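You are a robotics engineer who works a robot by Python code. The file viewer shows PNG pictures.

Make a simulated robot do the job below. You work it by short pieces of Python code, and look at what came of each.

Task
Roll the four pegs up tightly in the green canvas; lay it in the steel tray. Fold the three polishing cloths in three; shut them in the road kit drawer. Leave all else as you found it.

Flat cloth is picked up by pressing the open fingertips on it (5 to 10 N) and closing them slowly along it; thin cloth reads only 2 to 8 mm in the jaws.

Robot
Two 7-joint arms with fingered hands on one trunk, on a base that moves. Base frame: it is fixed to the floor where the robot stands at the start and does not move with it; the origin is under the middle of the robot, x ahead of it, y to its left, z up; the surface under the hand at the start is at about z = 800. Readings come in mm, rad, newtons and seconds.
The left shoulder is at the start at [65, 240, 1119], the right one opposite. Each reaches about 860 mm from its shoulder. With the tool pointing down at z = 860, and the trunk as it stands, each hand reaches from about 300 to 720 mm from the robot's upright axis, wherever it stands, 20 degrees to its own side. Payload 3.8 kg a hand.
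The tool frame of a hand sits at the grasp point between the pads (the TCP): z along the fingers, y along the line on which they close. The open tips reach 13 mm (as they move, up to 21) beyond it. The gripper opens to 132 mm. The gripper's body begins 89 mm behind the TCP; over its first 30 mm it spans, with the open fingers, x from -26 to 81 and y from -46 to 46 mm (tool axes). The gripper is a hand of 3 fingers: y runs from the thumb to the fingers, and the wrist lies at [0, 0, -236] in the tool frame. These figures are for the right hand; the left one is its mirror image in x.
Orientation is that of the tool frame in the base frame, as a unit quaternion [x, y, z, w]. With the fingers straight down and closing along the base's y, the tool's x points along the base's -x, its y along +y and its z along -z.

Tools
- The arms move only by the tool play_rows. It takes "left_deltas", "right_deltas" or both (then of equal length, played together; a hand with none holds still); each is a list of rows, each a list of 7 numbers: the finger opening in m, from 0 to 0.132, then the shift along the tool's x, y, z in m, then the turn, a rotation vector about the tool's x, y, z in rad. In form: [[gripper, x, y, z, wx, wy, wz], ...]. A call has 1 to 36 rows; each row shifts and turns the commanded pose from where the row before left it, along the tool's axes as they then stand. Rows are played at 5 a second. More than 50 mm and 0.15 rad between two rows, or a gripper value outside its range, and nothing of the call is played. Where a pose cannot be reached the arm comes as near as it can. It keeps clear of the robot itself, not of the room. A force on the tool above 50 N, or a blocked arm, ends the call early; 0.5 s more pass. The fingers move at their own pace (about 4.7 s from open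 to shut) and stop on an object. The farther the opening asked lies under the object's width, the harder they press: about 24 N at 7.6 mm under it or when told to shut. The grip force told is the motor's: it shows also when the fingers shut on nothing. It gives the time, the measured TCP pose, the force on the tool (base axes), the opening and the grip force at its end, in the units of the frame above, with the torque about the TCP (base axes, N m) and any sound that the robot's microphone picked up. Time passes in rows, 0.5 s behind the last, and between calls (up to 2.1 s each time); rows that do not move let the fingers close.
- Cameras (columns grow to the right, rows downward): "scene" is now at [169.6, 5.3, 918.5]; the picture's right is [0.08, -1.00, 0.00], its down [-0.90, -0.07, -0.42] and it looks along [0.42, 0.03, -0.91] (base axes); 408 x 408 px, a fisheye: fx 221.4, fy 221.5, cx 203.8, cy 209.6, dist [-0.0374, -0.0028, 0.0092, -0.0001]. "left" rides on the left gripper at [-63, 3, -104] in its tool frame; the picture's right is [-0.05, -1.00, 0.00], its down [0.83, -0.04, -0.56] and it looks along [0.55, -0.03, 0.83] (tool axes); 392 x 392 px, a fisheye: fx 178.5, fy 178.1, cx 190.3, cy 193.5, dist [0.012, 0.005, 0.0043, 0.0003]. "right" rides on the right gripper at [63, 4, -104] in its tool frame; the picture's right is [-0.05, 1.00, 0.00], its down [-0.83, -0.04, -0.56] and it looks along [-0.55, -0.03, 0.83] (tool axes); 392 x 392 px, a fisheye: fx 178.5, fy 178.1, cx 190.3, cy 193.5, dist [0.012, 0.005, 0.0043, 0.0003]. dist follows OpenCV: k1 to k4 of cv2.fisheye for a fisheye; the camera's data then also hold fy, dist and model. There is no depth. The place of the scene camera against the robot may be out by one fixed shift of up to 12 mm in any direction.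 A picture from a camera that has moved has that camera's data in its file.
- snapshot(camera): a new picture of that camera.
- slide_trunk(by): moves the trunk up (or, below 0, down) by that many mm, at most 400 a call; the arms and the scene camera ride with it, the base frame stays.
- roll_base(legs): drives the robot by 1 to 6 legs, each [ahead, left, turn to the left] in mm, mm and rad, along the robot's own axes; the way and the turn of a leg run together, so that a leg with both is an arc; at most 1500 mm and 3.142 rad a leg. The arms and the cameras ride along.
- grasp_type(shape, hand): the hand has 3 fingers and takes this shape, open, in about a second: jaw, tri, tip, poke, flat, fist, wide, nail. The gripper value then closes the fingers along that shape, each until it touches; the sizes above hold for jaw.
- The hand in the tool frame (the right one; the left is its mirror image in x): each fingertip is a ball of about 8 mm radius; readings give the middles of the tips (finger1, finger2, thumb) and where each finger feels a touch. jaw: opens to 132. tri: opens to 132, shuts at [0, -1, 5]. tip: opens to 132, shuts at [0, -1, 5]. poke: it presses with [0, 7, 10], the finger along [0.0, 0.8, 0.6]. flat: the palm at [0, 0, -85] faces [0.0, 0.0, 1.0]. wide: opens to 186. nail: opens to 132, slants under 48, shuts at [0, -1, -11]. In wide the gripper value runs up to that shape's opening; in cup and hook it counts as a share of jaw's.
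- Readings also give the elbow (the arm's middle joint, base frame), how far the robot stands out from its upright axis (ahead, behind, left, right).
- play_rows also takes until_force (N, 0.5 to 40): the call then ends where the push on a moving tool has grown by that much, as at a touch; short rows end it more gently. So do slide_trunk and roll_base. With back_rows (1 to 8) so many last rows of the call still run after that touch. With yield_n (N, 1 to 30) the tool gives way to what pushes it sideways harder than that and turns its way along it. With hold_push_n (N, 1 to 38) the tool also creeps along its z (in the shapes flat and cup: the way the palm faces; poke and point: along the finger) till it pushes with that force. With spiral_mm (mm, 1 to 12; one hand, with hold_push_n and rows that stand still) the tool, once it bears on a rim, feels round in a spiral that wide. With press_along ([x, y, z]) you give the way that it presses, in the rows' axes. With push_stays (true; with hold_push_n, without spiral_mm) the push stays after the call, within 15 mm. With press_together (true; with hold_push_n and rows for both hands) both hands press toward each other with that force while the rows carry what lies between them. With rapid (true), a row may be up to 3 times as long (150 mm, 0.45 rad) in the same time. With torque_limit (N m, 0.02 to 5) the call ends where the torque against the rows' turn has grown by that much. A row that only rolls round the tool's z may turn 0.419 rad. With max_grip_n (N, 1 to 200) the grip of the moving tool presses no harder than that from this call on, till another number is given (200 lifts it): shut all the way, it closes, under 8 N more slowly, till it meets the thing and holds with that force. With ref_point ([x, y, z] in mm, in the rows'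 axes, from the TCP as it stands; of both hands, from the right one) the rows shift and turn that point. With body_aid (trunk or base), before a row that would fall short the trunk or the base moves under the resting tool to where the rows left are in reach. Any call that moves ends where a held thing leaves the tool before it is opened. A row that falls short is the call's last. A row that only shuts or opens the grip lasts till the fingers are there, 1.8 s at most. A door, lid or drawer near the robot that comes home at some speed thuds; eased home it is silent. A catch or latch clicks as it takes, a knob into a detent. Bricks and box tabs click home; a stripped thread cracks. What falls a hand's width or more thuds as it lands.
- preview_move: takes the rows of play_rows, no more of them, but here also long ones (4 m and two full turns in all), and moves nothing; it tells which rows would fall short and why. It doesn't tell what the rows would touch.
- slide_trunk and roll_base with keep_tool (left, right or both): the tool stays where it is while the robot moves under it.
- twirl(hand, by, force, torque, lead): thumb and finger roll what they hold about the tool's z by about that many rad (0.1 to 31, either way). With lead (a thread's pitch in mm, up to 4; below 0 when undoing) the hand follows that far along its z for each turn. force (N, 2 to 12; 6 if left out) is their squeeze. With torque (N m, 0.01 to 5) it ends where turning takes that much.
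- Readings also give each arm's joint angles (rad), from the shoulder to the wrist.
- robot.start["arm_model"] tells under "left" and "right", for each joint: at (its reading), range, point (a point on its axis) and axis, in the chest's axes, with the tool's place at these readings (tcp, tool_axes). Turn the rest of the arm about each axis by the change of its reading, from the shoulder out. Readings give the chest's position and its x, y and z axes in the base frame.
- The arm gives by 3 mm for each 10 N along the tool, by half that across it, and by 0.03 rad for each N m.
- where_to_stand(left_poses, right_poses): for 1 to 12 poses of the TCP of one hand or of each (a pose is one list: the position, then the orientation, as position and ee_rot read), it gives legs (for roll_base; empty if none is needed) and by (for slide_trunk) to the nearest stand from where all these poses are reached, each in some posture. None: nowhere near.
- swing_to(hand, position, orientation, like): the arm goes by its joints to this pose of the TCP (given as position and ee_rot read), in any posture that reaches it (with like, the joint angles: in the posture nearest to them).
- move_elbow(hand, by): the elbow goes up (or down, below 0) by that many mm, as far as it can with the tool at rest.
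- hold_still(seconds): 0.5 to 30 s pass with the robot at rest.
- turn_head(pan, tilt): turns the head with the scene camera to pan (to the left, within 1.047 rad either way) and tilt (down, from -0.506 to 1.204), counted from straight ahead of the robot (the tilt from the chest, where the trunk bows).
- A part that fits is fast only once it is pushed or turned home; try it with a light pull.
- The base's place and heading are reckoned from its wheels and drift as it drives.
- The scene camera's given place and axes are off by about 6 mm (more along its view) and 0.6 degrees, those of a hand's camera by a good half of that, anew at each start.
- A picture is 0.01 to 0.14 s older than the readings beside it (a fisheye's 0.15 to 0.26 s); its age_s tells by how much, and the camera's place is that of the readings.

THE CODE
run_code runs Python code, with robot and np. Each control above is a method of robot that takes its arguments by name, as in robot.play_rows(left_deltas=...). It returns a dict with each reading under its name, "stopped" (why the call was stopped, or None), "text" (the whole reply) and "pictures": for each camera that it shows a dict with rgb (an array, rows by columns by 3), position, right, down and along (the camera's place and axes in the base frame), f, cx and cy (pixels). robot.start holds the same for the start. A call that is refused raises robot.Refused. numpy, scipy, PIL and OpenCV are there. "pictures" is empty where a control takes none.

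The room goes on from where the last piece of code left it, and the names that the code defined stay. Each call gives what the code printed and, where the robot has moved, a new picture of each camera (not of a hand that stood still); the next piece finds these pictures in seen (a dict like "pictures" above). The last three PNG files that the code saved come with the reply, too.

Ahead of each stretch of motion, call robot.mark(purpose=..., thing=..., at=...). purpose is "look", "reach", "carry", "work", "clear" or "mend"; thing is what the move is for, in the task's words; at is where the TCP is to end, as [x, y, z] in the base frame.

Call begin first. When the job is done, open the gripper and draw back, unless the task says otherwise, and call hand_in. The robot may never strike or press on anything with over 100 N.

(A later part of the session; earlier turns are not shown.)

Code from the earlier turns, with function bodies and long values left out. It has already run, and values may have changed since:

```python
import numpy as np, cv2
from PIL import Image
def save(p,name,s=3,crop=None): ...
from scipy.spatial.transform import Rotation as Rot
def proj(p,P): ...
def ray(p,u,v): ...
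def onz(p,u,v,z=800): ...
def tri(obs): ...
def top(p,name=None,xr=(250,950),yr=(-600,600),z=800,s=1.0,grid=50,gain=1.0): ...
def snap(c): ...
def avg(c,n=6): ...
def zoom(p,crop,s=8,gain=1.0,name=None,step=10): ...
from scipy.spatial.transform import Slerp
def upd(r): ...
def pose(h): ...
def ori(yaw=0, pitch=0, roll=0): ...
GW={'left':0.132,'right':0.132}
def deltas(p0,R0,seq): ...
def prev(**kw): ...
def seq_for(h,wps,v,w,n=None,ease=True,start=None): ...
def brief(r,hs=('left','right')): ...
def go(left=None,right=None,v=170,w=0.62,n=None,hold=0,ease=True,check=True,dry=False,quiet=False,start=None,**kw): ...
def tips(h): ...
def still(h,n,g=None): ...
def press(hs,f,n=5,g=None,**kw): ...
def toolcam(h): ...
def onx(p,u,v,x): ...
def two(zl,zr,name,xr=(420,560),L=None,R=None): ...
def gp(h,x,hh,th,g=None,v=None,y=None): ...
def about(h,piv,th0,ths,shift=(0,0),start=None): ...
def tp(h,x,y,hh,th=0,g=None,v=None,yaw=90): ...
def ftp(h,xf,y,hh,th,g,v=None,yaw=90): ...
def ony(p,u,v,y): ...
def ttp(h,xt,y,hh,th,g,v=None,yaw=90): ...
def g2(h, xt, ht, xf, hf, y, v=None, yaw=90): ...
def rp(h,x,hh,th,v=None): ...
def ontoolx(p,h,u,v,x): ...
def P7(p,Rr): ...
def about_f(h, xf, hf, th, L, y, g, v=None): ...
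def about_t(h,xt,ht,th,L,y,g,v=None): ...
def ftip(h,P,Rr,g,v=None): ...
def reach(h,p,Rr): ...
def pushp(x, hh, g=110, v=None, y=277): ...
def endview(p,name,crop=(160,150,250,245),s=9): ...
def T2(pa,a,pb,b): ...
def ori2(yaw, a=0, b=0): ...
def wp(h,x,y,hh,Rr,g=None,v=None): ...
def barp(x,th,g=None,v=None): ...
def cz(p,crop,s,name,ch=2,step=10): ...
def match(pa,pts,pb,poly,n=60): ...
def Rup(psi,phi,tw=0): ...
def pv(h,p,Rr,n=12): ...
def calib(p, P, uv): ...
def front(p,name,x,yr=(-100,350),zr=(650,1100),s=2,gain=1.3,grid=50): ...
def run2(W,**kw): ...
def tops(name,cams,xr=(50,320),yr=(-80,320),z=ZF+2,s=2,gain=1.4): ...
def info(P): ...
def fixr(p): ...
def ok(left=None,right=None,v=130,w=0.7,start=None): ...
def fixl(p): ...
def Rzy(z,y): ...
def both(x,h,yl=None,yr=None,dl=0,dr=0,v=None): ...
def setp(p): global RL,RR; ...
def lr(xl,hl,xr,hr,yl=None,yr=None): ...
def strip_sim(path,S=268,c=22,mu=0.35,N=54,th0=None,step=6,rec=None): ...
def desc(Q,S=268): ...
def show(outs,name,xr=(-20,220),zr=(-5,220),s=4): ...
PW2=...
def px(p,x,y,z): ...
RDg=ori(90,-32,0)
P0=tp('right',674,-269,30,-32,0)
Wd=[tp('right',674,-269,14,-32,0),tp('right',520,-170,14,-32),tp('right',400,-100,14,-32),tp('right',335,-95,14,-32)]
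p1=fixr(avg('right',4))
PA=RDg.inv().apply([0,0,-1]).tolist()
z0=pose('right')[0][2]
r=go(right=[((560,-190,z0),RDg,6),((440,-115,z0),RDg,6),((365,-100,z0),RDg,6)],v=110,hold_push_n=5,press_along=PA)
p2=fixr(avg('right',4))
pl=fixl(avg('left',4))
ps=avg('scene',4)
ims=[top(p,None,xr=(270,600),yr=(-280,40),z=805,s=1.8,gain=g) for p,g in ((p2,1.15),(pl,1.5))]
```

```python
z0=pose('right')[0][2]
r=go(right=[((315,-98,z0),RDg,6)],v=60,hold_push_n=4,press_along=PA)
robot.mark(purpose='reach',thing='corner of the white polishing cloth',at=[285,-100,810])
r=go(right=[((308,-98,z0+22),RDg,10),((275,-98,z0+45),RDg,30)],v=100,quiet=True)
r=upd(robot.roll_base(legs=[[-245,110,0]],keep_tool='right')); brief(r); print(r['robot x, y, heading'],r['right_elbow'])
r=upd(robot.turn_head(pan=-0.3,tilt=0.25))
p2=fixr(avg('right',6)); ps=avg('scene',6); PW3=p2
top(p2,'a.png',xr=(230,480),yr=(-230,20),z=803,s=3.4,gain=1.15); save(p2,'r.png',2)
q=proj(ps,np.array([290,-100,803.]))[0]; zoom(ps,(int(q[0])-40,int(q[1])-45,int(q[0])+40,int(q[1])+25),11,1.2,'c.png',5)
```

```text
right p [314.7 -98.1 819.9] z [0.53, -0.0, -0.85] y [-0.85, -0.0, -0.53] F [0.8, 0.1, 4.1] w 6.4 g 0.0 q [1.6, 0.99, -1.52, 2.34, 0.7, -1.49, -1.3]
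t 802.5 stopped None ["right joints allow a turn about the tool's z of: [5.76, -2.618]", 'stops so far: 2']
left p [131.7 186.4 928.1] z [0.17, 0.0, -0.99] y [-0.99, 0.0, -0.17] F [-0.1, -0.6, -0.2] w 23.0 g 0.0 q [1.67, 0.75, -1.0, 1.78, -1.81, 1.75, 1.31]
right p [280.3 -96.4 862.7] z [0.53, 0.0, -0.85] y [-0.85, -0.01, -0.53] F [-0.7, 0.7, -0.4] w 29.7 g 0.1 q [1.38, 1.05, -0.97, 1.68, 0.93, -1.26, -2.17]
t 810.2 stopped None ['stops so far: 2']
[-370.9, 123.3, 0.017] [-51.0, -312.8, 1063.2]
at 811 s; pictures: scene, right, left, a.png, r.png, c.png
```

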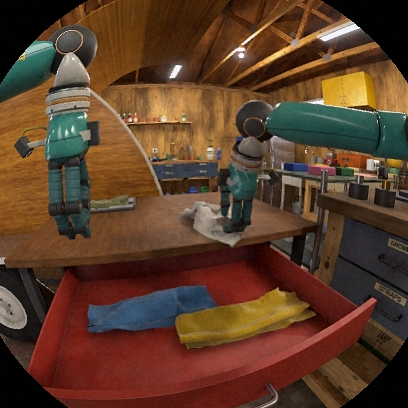

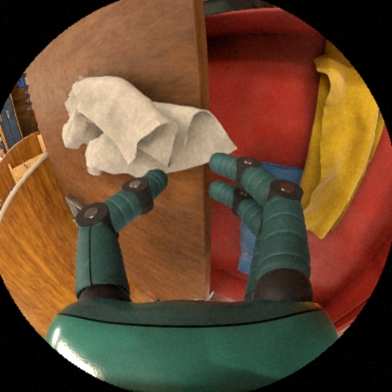

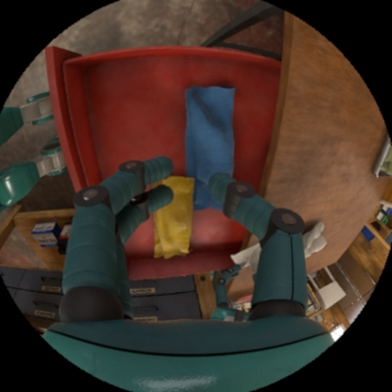

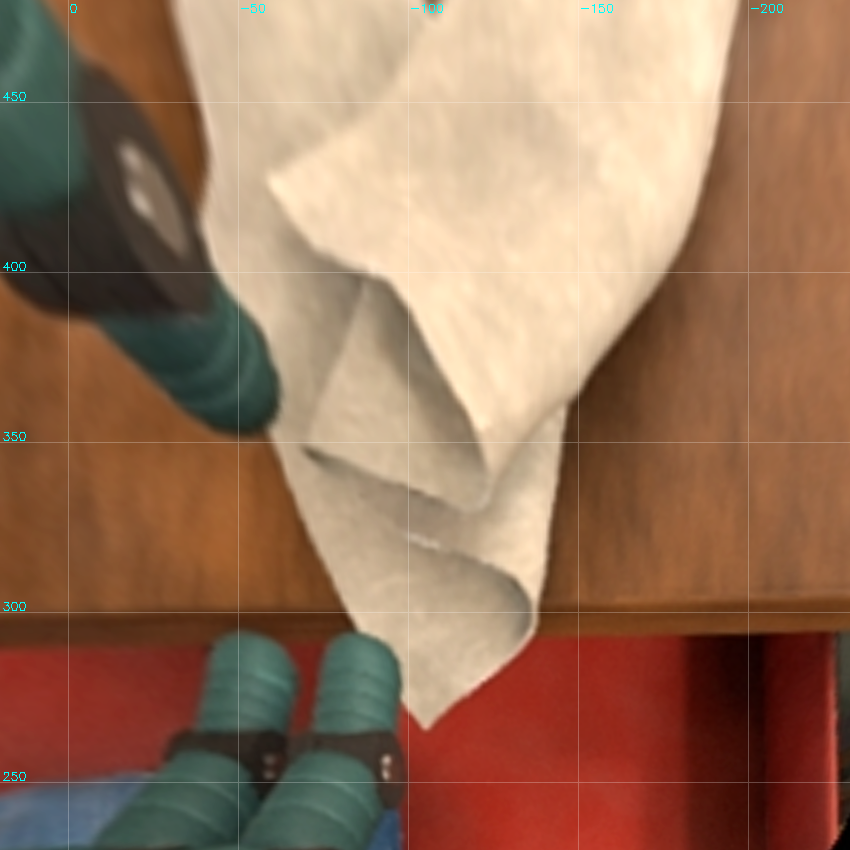

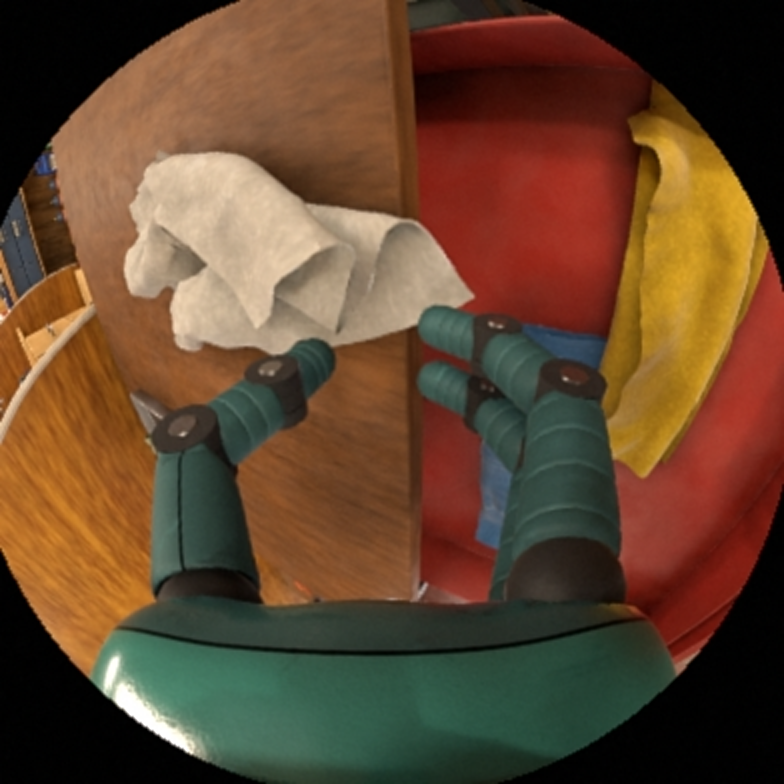

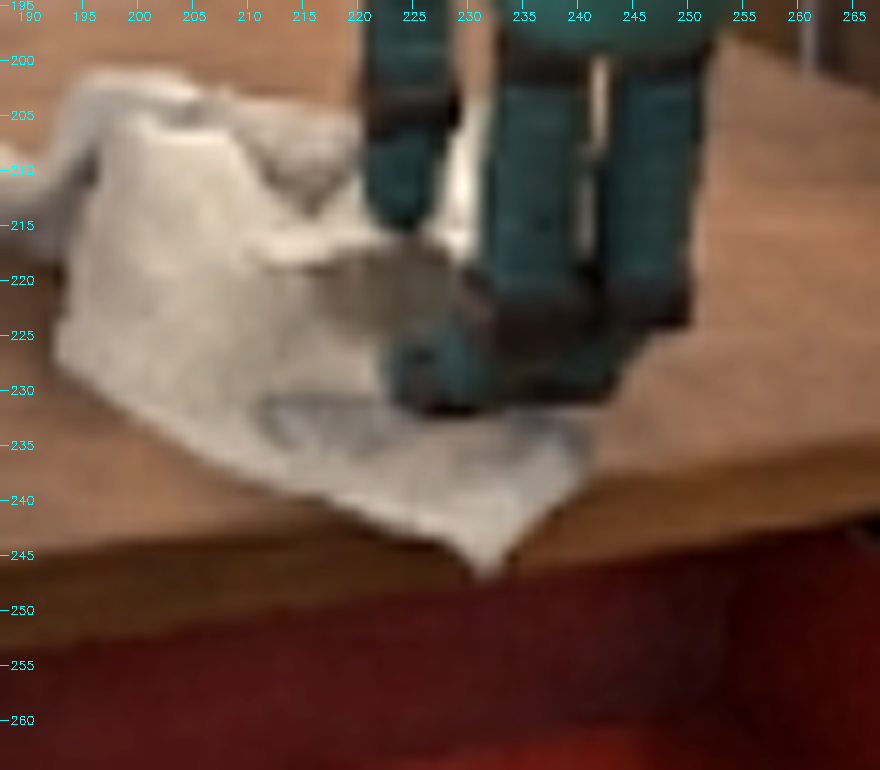

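```python
psc=dict(ps); psc['position']=ps['position']+np.array([0,-6,1.])
print(T2(psc,(232,247),PW3,px(PW3,265.5,-105.5,803)))
RE=ori(90,-60,0); zE=RE.apply([0,0,1]); GE=np.array([287,-107,803.])
W=[(np.array([243,-104,835.])-4.5*zE,ori(90,-48,0),26),(np.array([246,-107,806.])-4.5*zE,RE,26),(GE-4.5*zE,RE,26,70)]
print(ok(right=W))
r=go(right=W,v=100,hold=1); print(r['right_elbow'])
p1=avg('right',3); zoom(p1,(110,100,270,250),5,1.15,'a.png')
```

```text
(array([ 266.8, -104. ,  797.8]), 0.8)
OK
right p [ 283.4 -107.   805.4] z [0.87, 0.0, -0.5] y [-0.5, 0.0, -0.87] F [-1.2, 0.6, -0.2] w 26.3 g 0.0 q [1.04, 1.03, -1.0, 1.81, 0.06, -0.98, -1.71]
t 813.6 stopped None ["right joints allow a turn about the tool's z of: [4.363, -2.443]", 'stops so far: 2']
[-103.0, -334.9, 990.1]
at 814 s; pictures: scene, right, a.png
```

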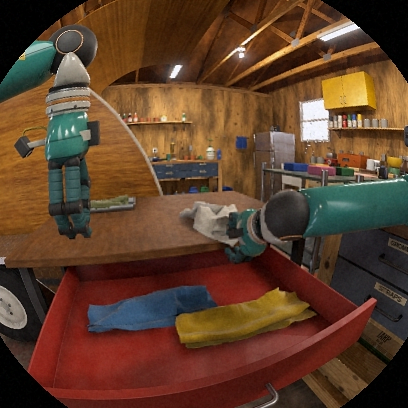

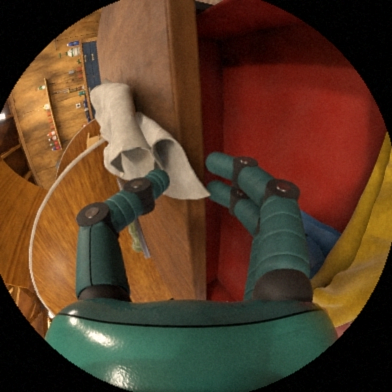

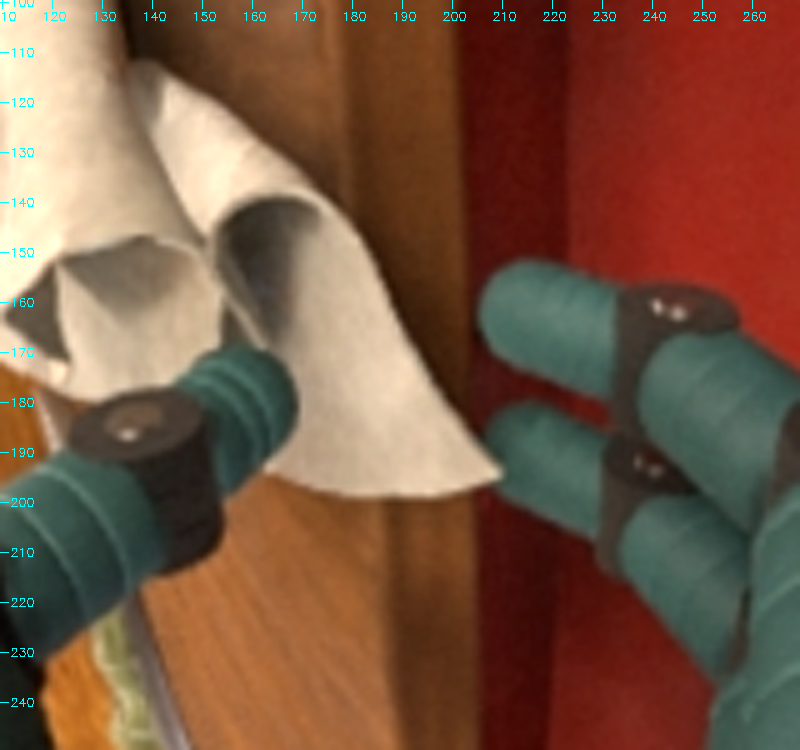

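```python
P=GE-4.5*zE+[1,0,3]
r=go(right=[(P,RE,0)],n=2,hold=6,max_grip_n=22); GW['right']=0
p1=avg('right',2); zoom(p1,(110,100,270,250),5,1.15,'a.png')
W=[((290,-100,900),ori(90,-35,0),None),((250,-55,1090),ori(30,-10,0),None),((185,10,1215),ori(-80,-8,0),None)]
print(ok(right=W))
if p1 is not None:
    robot.mark(purpose='carry',thing='white polishing cloth',at=[185,10,1215])
    r=go(right=W[:1],v=120,hold=0,ease=True,quiet=True)
    p2=snap('right'); save(p2,'b.png',2)
```

```text
right p [ 283.6 -106.9  808.1] z [0.87, 0.0, -0.5] y [-0.5, 0.0, -0.87] F [-1.1, 0.6, 0.2] w 0.0 g 22.1 q [1.04, 1.04, -1.0, 1.82, 0.07, -0.98, -1.71]
t 815.5 stopped None ['left_mean force: [-0.18, -0.48, -0.21]', 'right_mean force: [-0.98, 0.59, -0.12]', "right joints allow a turn about the tool's z of: [4.363, -2.443]", 'stops so far: 2']
OK
at 818 s; pictures: scene, right, a.png, b.png
```

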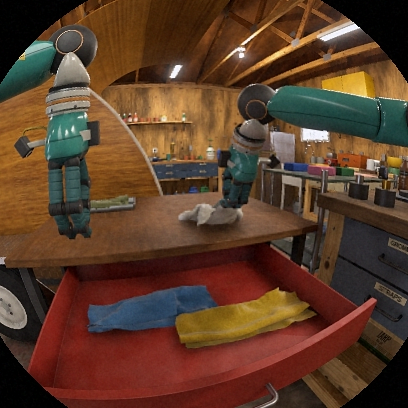

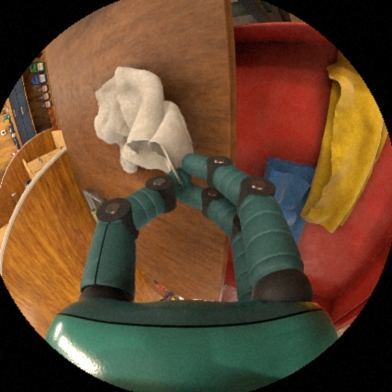

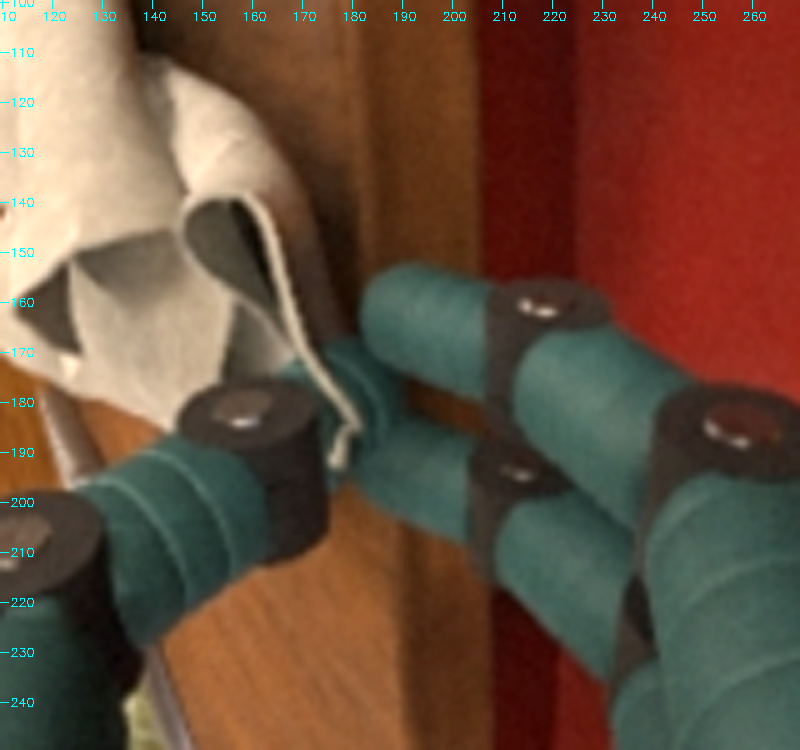

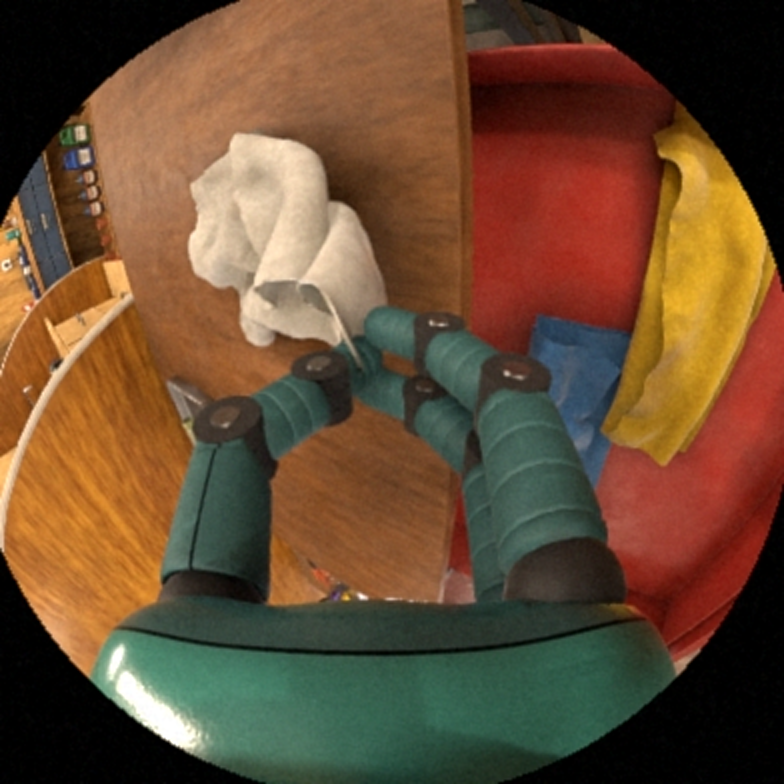

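```python
r=go(right=W[1:],v=150,w=0.7,hold=3); print(r['right_elbow'])
r=upd(robot.turn_head(pan=-0.2,tilt=0.0))
ps=avg('scene',3); save(ps,'s.png',2); pr2=avg('right',3); save(pr2,'r.png',2)
```

```text
right p [ 185.    10.7 1215. ] z [0.13, -0.0, -0.99] y [0.97, 0.18, 0.13] F [-0.2, 0.0, -0.3] w 0.0 g 22.1 q [2.45, 0.87, -1.4, 1.11, 1.92, -1.88, 0.66]
t 823.2 stopped None ['left_mean force: [-0.17, -0.45, -0.1]', 'right_mean force: [-0.17, 0.06, -0.46]', "right joints allow a turn about the tool's z of: [2.443, -3.665]", 'stops so far: 2']
[-39.0, -179.9, 1323.0]
at 826 s; pictures: scene, right, s.png, r.png
```

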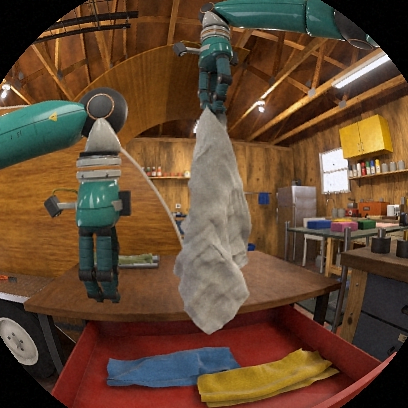

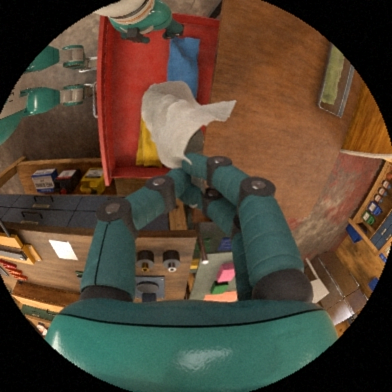

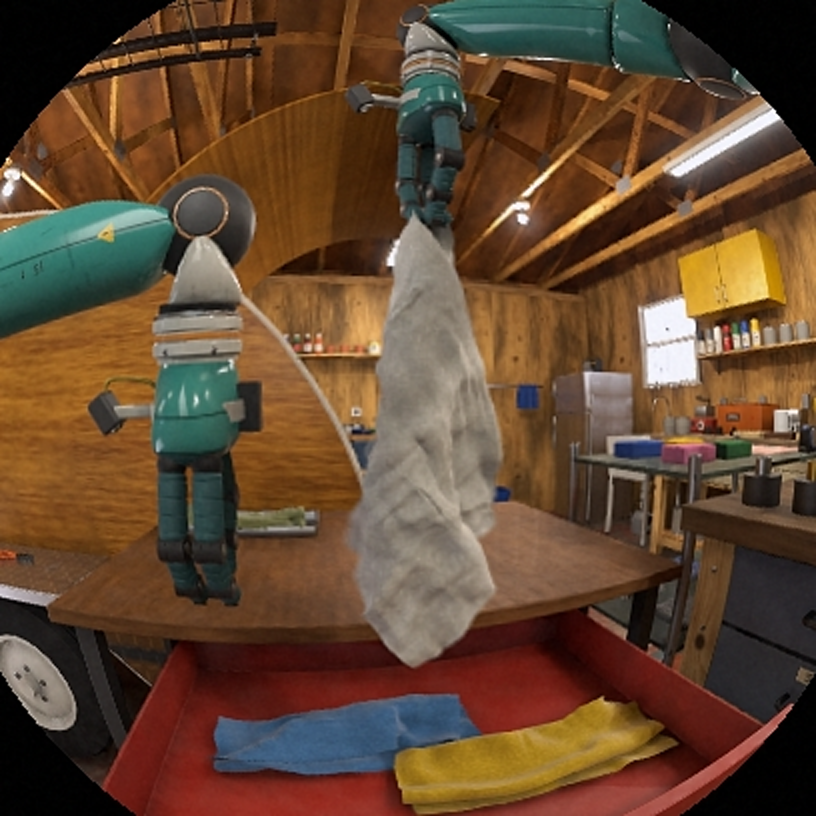

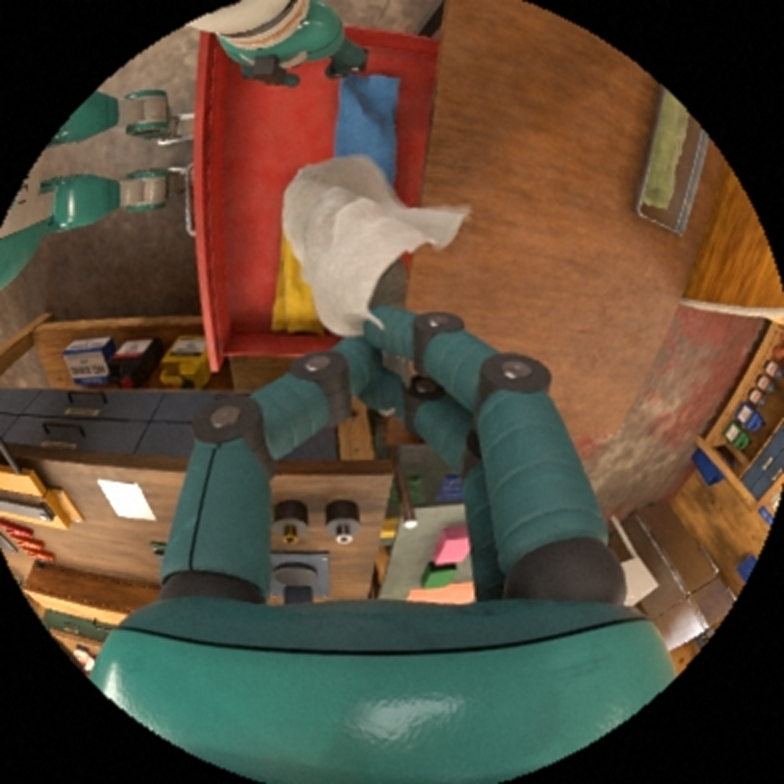

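```python
pr2=fixr(avg('right',6)); ps=avg('scene',6)
cz(pr2,(130,65,250,200),6,'a.png')
for z in (940,970,1000,1030): print(z,np.round(onz(pr2,234,104,z)),np.round(onz(pr2,222,122,z)),np.round(onz(pr2,205,105,z)))
```

```text
940 [315.  53. 940.] [295.   8. 940.] [251.  40. 940.]
970 [303.  54. 970.] [285.  13. 970.] [244.  42. 970.]
1000 [ 291.   56. 1000.] [ 275.   18. 1000.] [ 238.   45. 1000.]
1030 [ 279.   57. 1030.] [ 264.   23. 1030.] [ 231.   47. 1030.]
at 826 s; pictures: a.png
```

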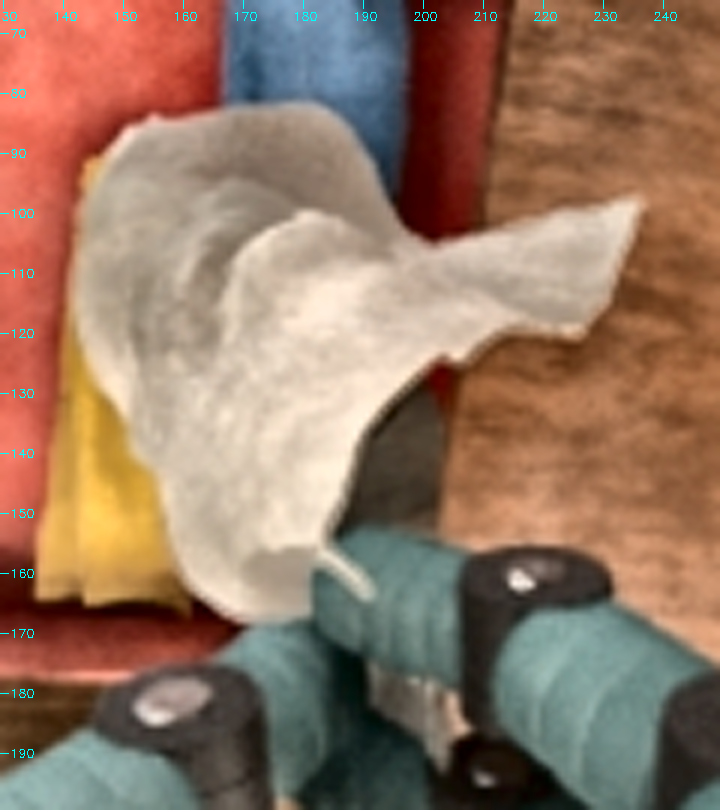

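```python
RW=ori(90,-10,-95)
WL=[((145,235,940),ori(90,-15,-40),None),((165,228,965),RW,36)]
WR=[((185,5,1215),ori(-10,-8,0),None)]
print(ok(left=WL,right=WR))
robot.mark(purpose='reach',thing='second corner of the white polishing cloth',at=[178,120,985])
r=go(left=WL,right=WR,v=130,w=0.6,hold=6); print(r['left_elbow'],r['right_elbow'])
r=upd(robot.turn_head(pan=0.0,tilt=0.0))
ps=avg('scene',3); pl=avg('left',3); pr2=avg('right',3); save(ps,'s.png',2); save(pl,'l.png',2); save(pr2,'r.png',2)
```

```text
OK
left p [165.1 227.7 965.1] z [-0.01, -1.0, 0.09] y [-0.99, -0.0, -0.17] F [1.2, -0.7, -1.5] w 34.7 g 0.0 q [0.91, 0.68, -0.24, 1.33, -0.79, 1.3, -0.01]
right p [ 184.9    4.8 1214.7] z [0.14, -0.0, -0.99] y [0.18, 0.98, 0.02] F [-0.2, -0.4, -0.9] w 0.0 g 21.7 q [2.42, 0.89, -1.36, 1.13, 1.89, -1.89, -0.54]
t 830.9 stopped None ['left_mean force: [1.26, -0.7, -1.38]', 'right_mean force: [-0.24, -0.26, -0.52]', "left joints allow a turn about the tool's z of: [3.142, -3.84]", "right joints allow a turn about the tool's z of: [3.665, -2.443]", 'stops so far: 2']
[-123.1, 523.9, 914.0] [-37.1, -187.0, 1319.0]
at 834 s; pictures: scene, right, left, s.png, l.png, r.png
```

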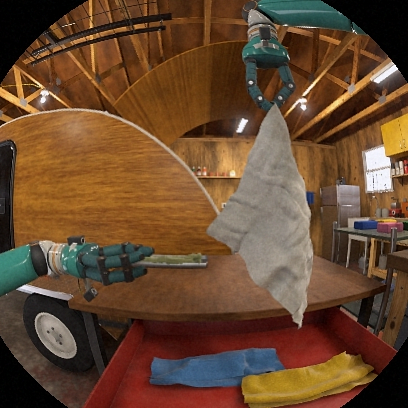

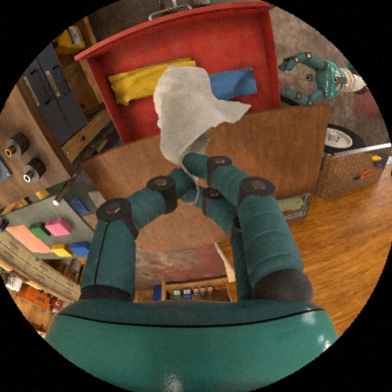

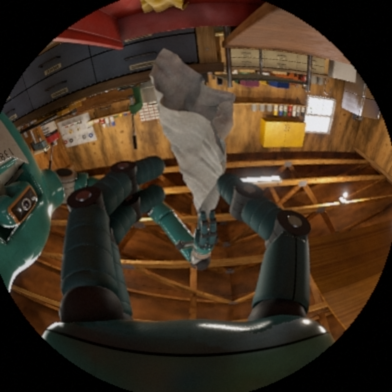

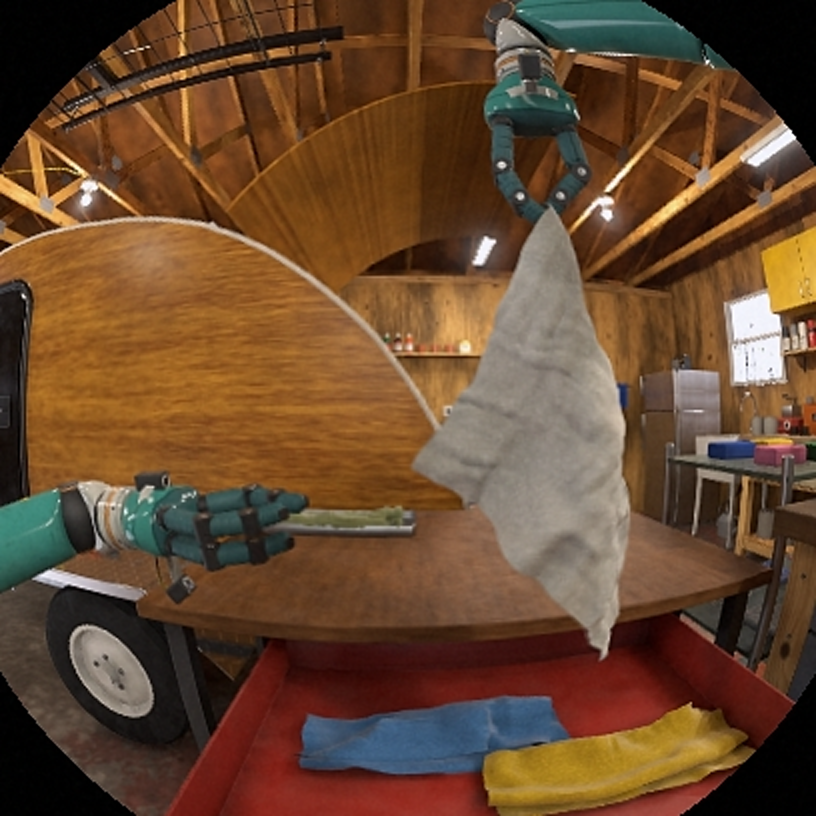

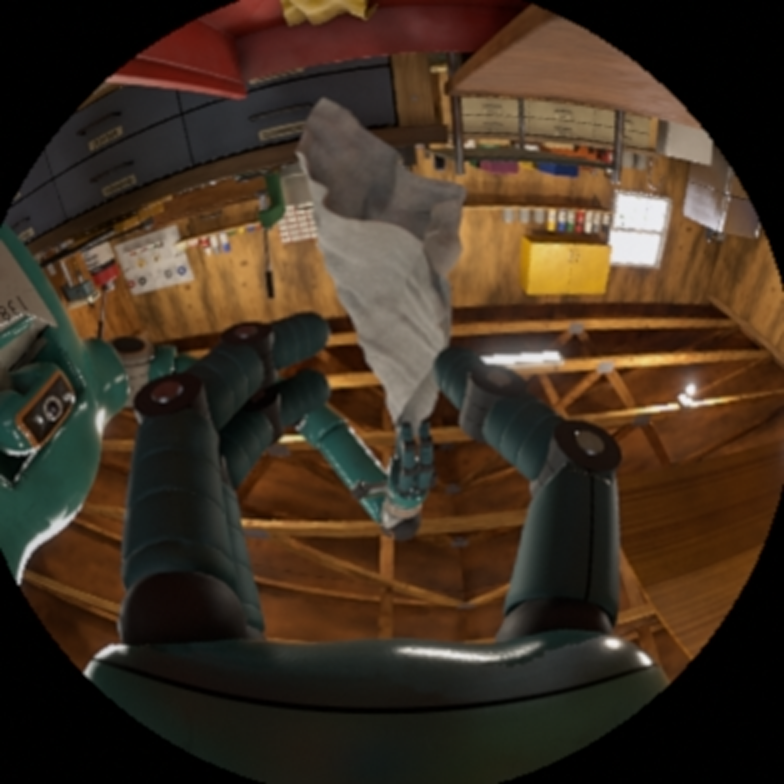

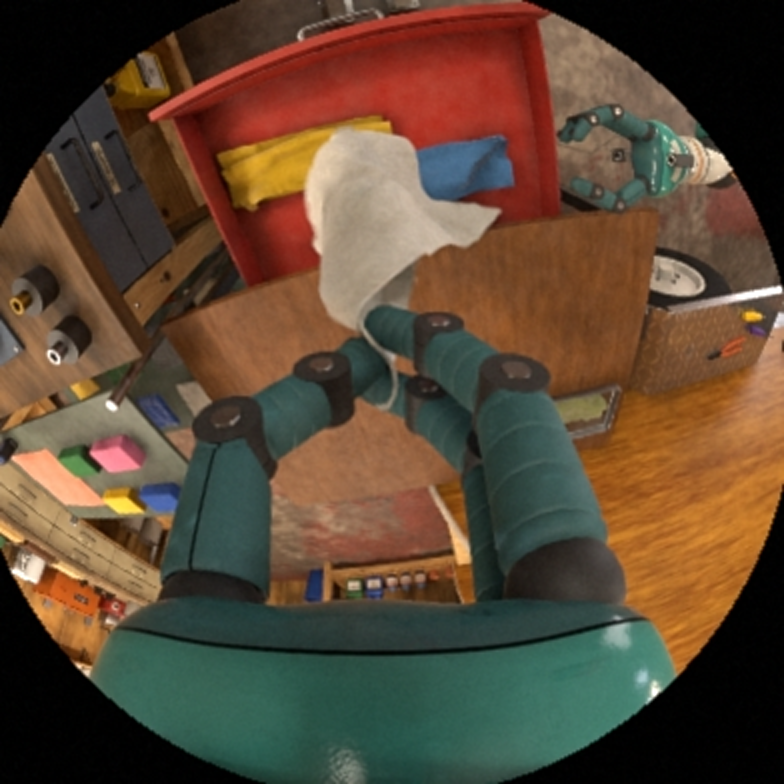

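```python
ps=avg('scene',5); pl=avg('left',5); pr2=avg('right',5)
zoom(ps,(190,180,270,270),10,1.4,'a.png',5); cz(pl,(150,70,250,200),7,'b.png'); zoom(pr2,(195,85,265,145),12,1.2,'c.png',5)
```

```text
at 838 s; pictures: a.png, b.png, c.png
```

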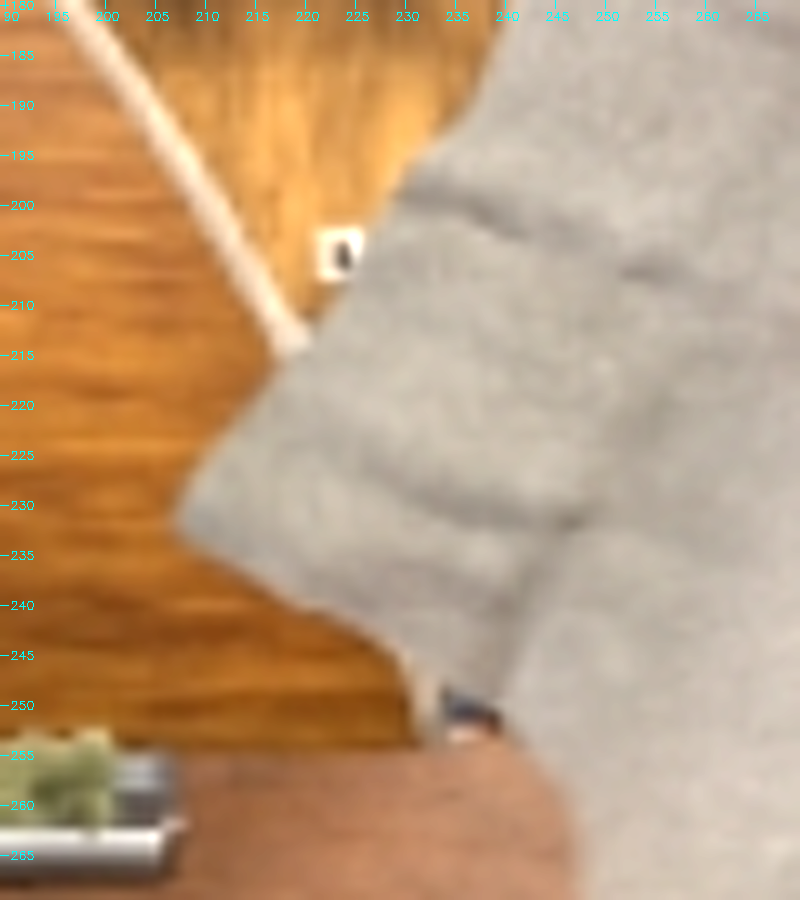

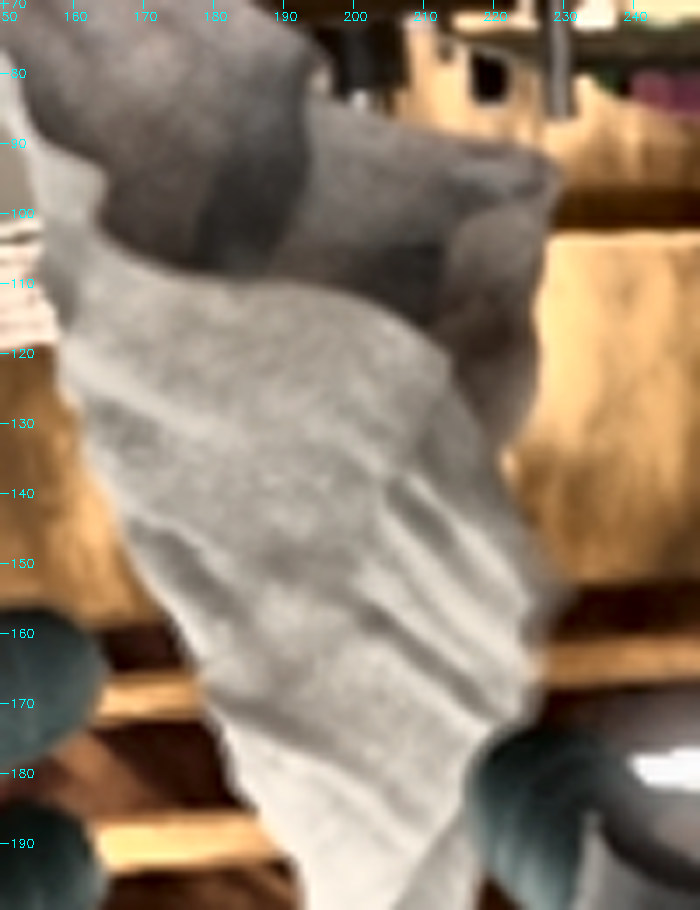

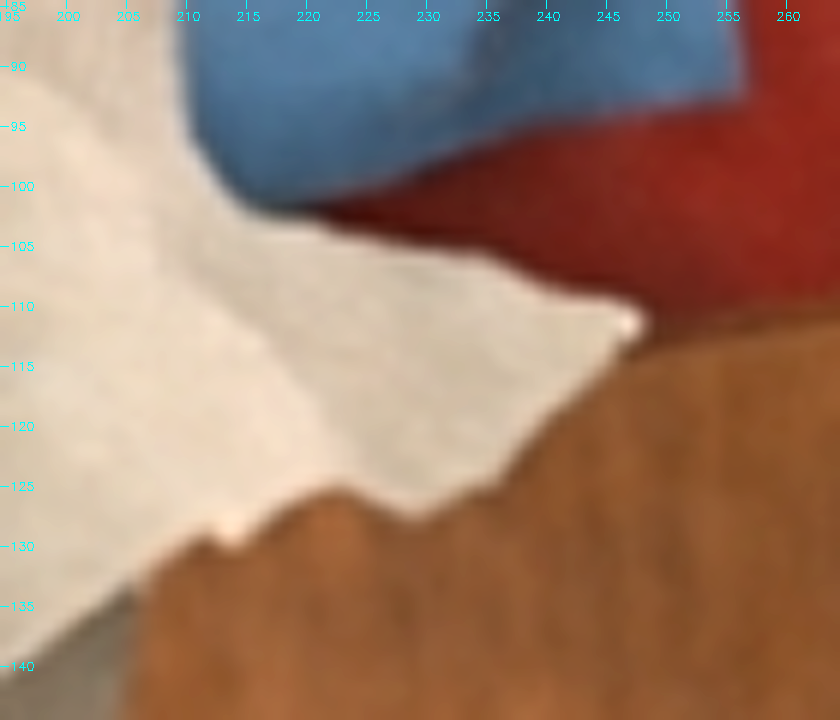

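```python
tl=tips('left'); print(np.round(proj(ps,tl)[0],1))
psc=dict(ps); psc['position']=ps['position']+np.array([0,-6,1.]); prc=fixr(pr2); plc=fixl(pl)
Pc,res=T2(psc,(207,232),prc,(248,111)); print(Pc,res,proj(plc,Pc)[0])
print('hem'); match(psc,[(212,236),(219,240),(229,245)],prc,[(248,111),(240,109),(235,106),(224,104),(215,102)])
print('edge'); match(psc,[(210,225),(217,216),(224,208)],prc,[(248,111),(241,118),(236,124),(229,128),(222,125),(214,130)])
print('left cam'); match(psc,[(207,232),(212,236),(219,240),(229,245)],plc,[(190,110),(200,112),(208,117),(213,122),(213,130),(220,140),(230,155)])
match(psc,[(210,225),(217,216),(224,208)],plc,[(213,122),(220,138),(230,155),(226,170),(216,185)])
for i in range(4):
    p=snap('scene'); im=p['rgb'][215:245,195:225].astype(int); m=(im[...,2]>im[...,0]*0.75)&(im[...,0]>90); print(np.where(m.any(0))[0][:1]+195,end=' ')
```

```text
[[143.  268.1]
 [139.5 252.2]
 [150.1 248.2]]
[217.7 118.5 995.3] 7.9 [233.7 150.2]
hem
(212, 236) [247. 111.] (array([218.1, 113.7, 989.5]), 0.1)
(219, 240) [240. 109.] (array([214.2, 101.8, 983. ]), 0.1)
(229, 245) [230. 105.] (array([205.9,  85.2, 975.5]), 0.1)
edge
(210, 225) [248. 111.] (array([ 213.4,  114.1, 1007.9]), 6.6)
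(217, 216) [248. 111.] (array([ 207.5,  105.7, 1024.4]), 0.2)
(224, 208) [244. 115.] (array([ 209.2,   93.8, 1037.7]), 0.2)
left cam
(207, 232) [229. 153.] (array([210.3, 122.2, 997.1]), 0.2)
(212, 236) [224. 146.] (array([206. , 113.9, 990.9]), 0.1)
(219, 240) [219. 139.] (array([201.4, 102.3, 984.7]), 0.1)
(229, 245) [213. 131.] (array([195.6,  86.2, 977.2]), 0.1)
(210, 225) [229. 159.] (array([ 211.4,  117.2, 1008.9]), 0.1)
(217, 216) [227. 165.] (array([ 211.3,  105.4, 1024.2]), 0.1)
(224, 208) [226. 169.] (array([ 211.6,   93.6, 1037.8]), 0.1)
[211] [211] [211] [211]
at 838 s; pictures: none, as the robot has not moved
```

```python
RW=Rzy((-0.08,-0.98,0.15),(-1,0.08,0.1)); zW=RW.apply([0,0,1]); GWp=np.array([206,98,1003.])
W=[(GWp-zW*55,RW,34),(GWp-zW*4.5,RW,34,80)]
print(ok(left=W))
r=go(left=W,v=130,hold=1)
p1=avg('left',3); zoom(p1,(120,100,270,250),6,1.5,'a.png'); ps=avg('scene',3); zoom(ps,(170,180,270,280),8,1.4,'c.png')
```

```text
OK
left p [ 205.5  101.8 1002.6] z [-0.09, -0.98, 0.15] y [-0.99, 0.1, 0.09] F [1.2, -0.3, -1.4] w 33.0 g 0.1 q [1.18, 0.47, -0.4, 1.1, -0.78, 1.22, 0.21]
t 840.0 stopped None ["left joints allow a turn about the tool's z of: [3.316, -3.491]", 'stops so far: 2']
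at 840 s; pictures: scene, left, a.png, c.png
```

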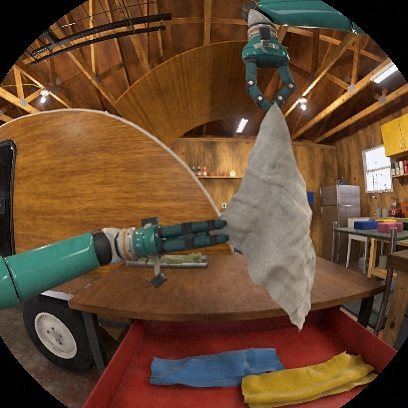

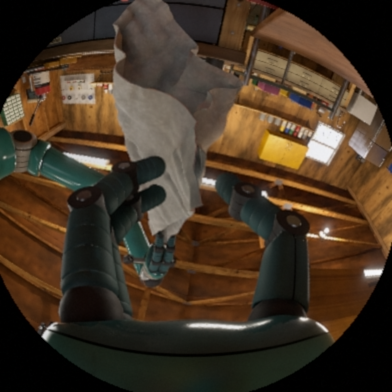

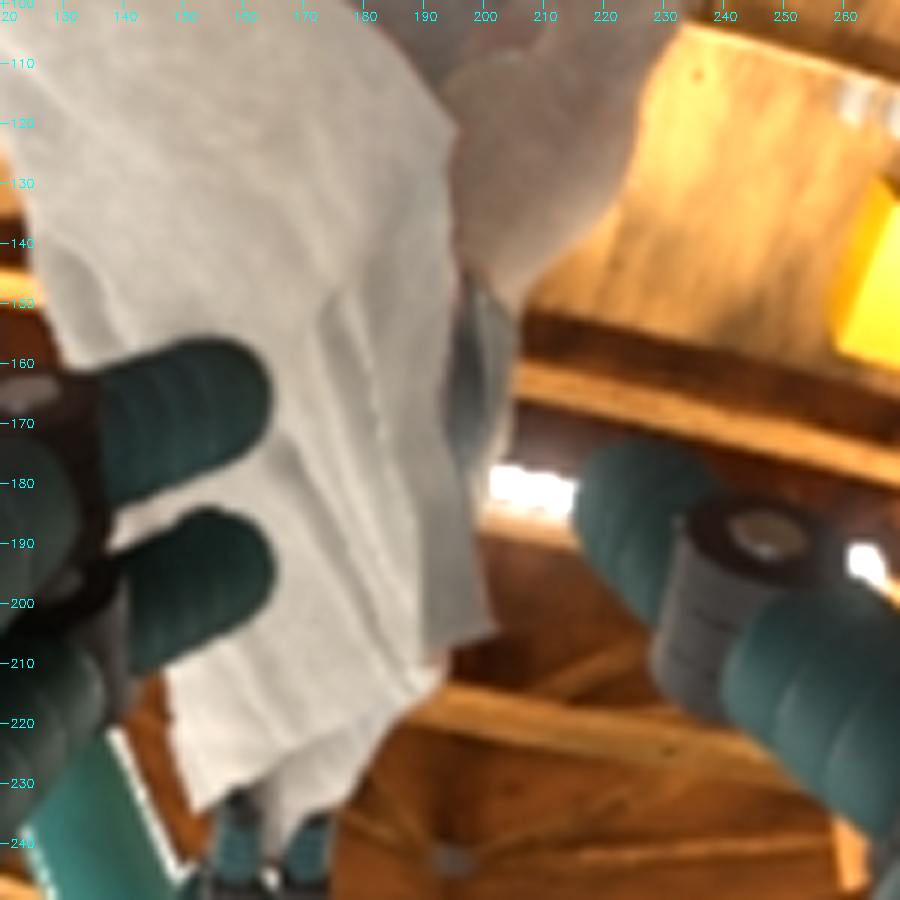

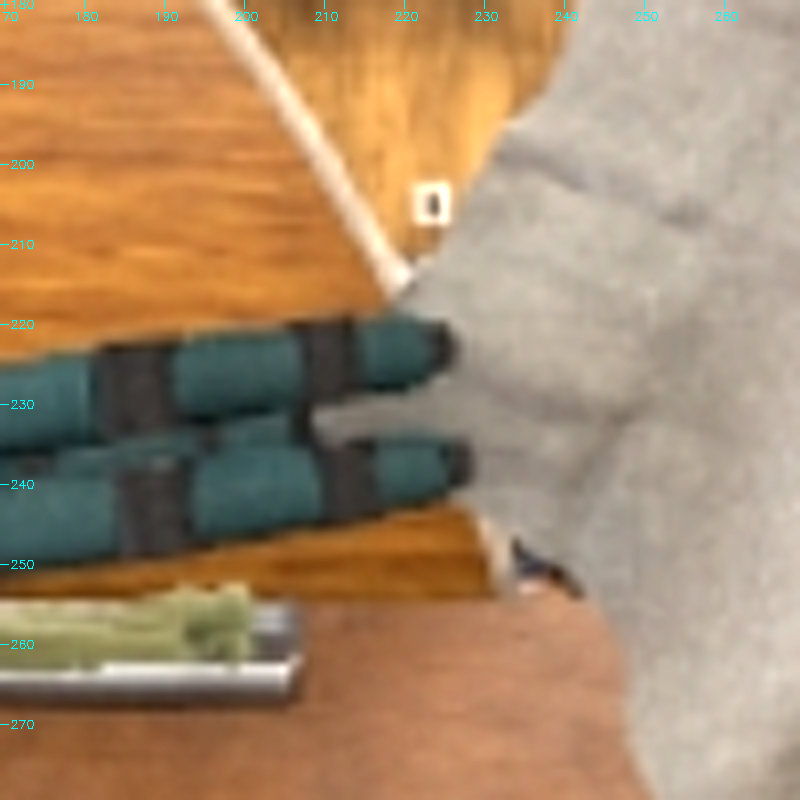

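```python
P=GWp-zW*4.5
r=go(left=[(P,RW,0)],n=2,hold=7,max_grip_n=22); GW['left']=0
p1=avg('left',2); zoom(p1,(120,100,270,250),5,1.5,'a.png')
RL=ori(90,-10,-18); RR=ori(-90,-10,10)
Rm=Slerp([0,1],Rot.concatenate([RW,RL]))(0.45)
L=[((185,185,1008),Rm,None),((150,245,1010),RL,None)]
Rw=[((175,12,1140),ori(-45,-8,4),None),((150,22,1010),RR,None)]
n=max(seq_for('left',L,130,0.55),seq_for('right',Rw,130,0.55))
sl=seq_for('left',L,130,0.55,n); sr=seq_for('right',Rw,130,0.55,n)
print([int(np.linalg.norm(a[0]-b[0])) for a,b in zip(sl,sr)], ok(left=L,right=Rw))
```

```text
left p [ 206.7  103.1 1002.3] z [-0.07, -0.99, 0.15] y [-0.99, 0.09, 0.1] F [1.1, -0.2, -1.2] w 0.0 g 22.2 q [1.18, 0.48, -0.4, 1.1, -0.78, 1.21, 0.22]
t 842.3 stopped None ['left_mean force: [1.17, -0.27, -1.21]', 'right_mean force: [-0.21, -0.02, -0.5]', "left joints allow a turn about the tool's z of: [3.316, -3.491]", 'stops so far: 2']
[233, 230, 226, 223, 220, 218, 216, 214, 213, 213, 214, 215, 217, 219, 222, 223] OK
at 843 s; pictures: scene, left, a.png
```

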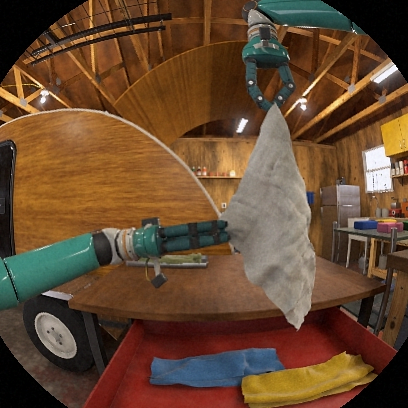

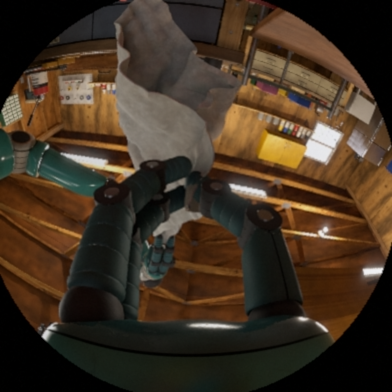

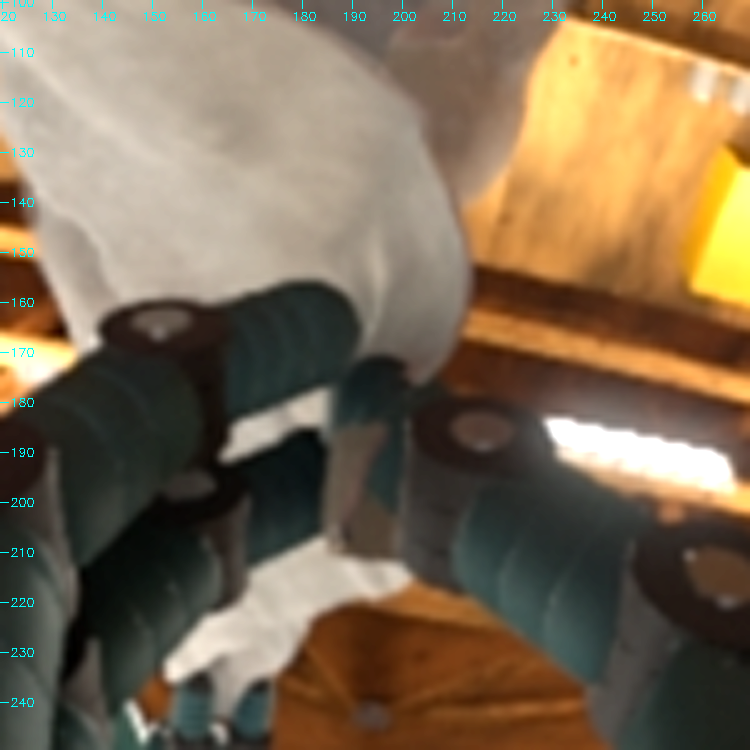

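```python
robot.mark(purpose='work',thing='spread the white polishing cloth',at=[150,245,1010])
r=go(left=L,right=Rw,v=130,w=0.55,hold=2)
print(r['right_elbow'],r['left_elbow'])
r=upd(robot.turn_head(pan=0.0,tilt=0.55))
ps=avg('scene',3); pr2=avg('right',3); pl=avg('left',3); front(ps,'s.png',150,yr=(-90,360),gain=1.3); save(pr2,'r.png',2); save(pl,'l.png',2)
```

```text
left p [ 151.1  245.1 1010.2] z [0.16, -0.31, -0.94] y [-0.98, 0.01, -0.17] F [-0.1, -0.8, -0.5] w 0.0 g 22.0 q [1.66, 1.07, -0.85, 1.8, -1.5, 1.53, 1.04]
right p [ 150.2   22.1 1009.6] z [0.18, 0.17, -0.97] y [0.98, 0.0, 0.18] F [-0.5, 0.1, -0.6] w 0.0 g 21.9 q [2.16, 1.14, -1.52, 1.82, 1.82, -1.27, 1.13]
t 846.3 stopped None ['left_mean force: [-0.18, -0.73, -0.4]', 'right_mean force: [-0.46, 0.08, -0.3]', "left joints allow a turn about the tool's z of: [4.014, -1.92]", "right joints allow a turn about the tool's z of: [1.92, -4.189]", 'stops so far: 2']
[-42.1, -276.9, 1248.9] [-47.0, 553.0, 1137.0]
at 848 s; pictures: scene, right, left, s.png, r.png, l.png
```

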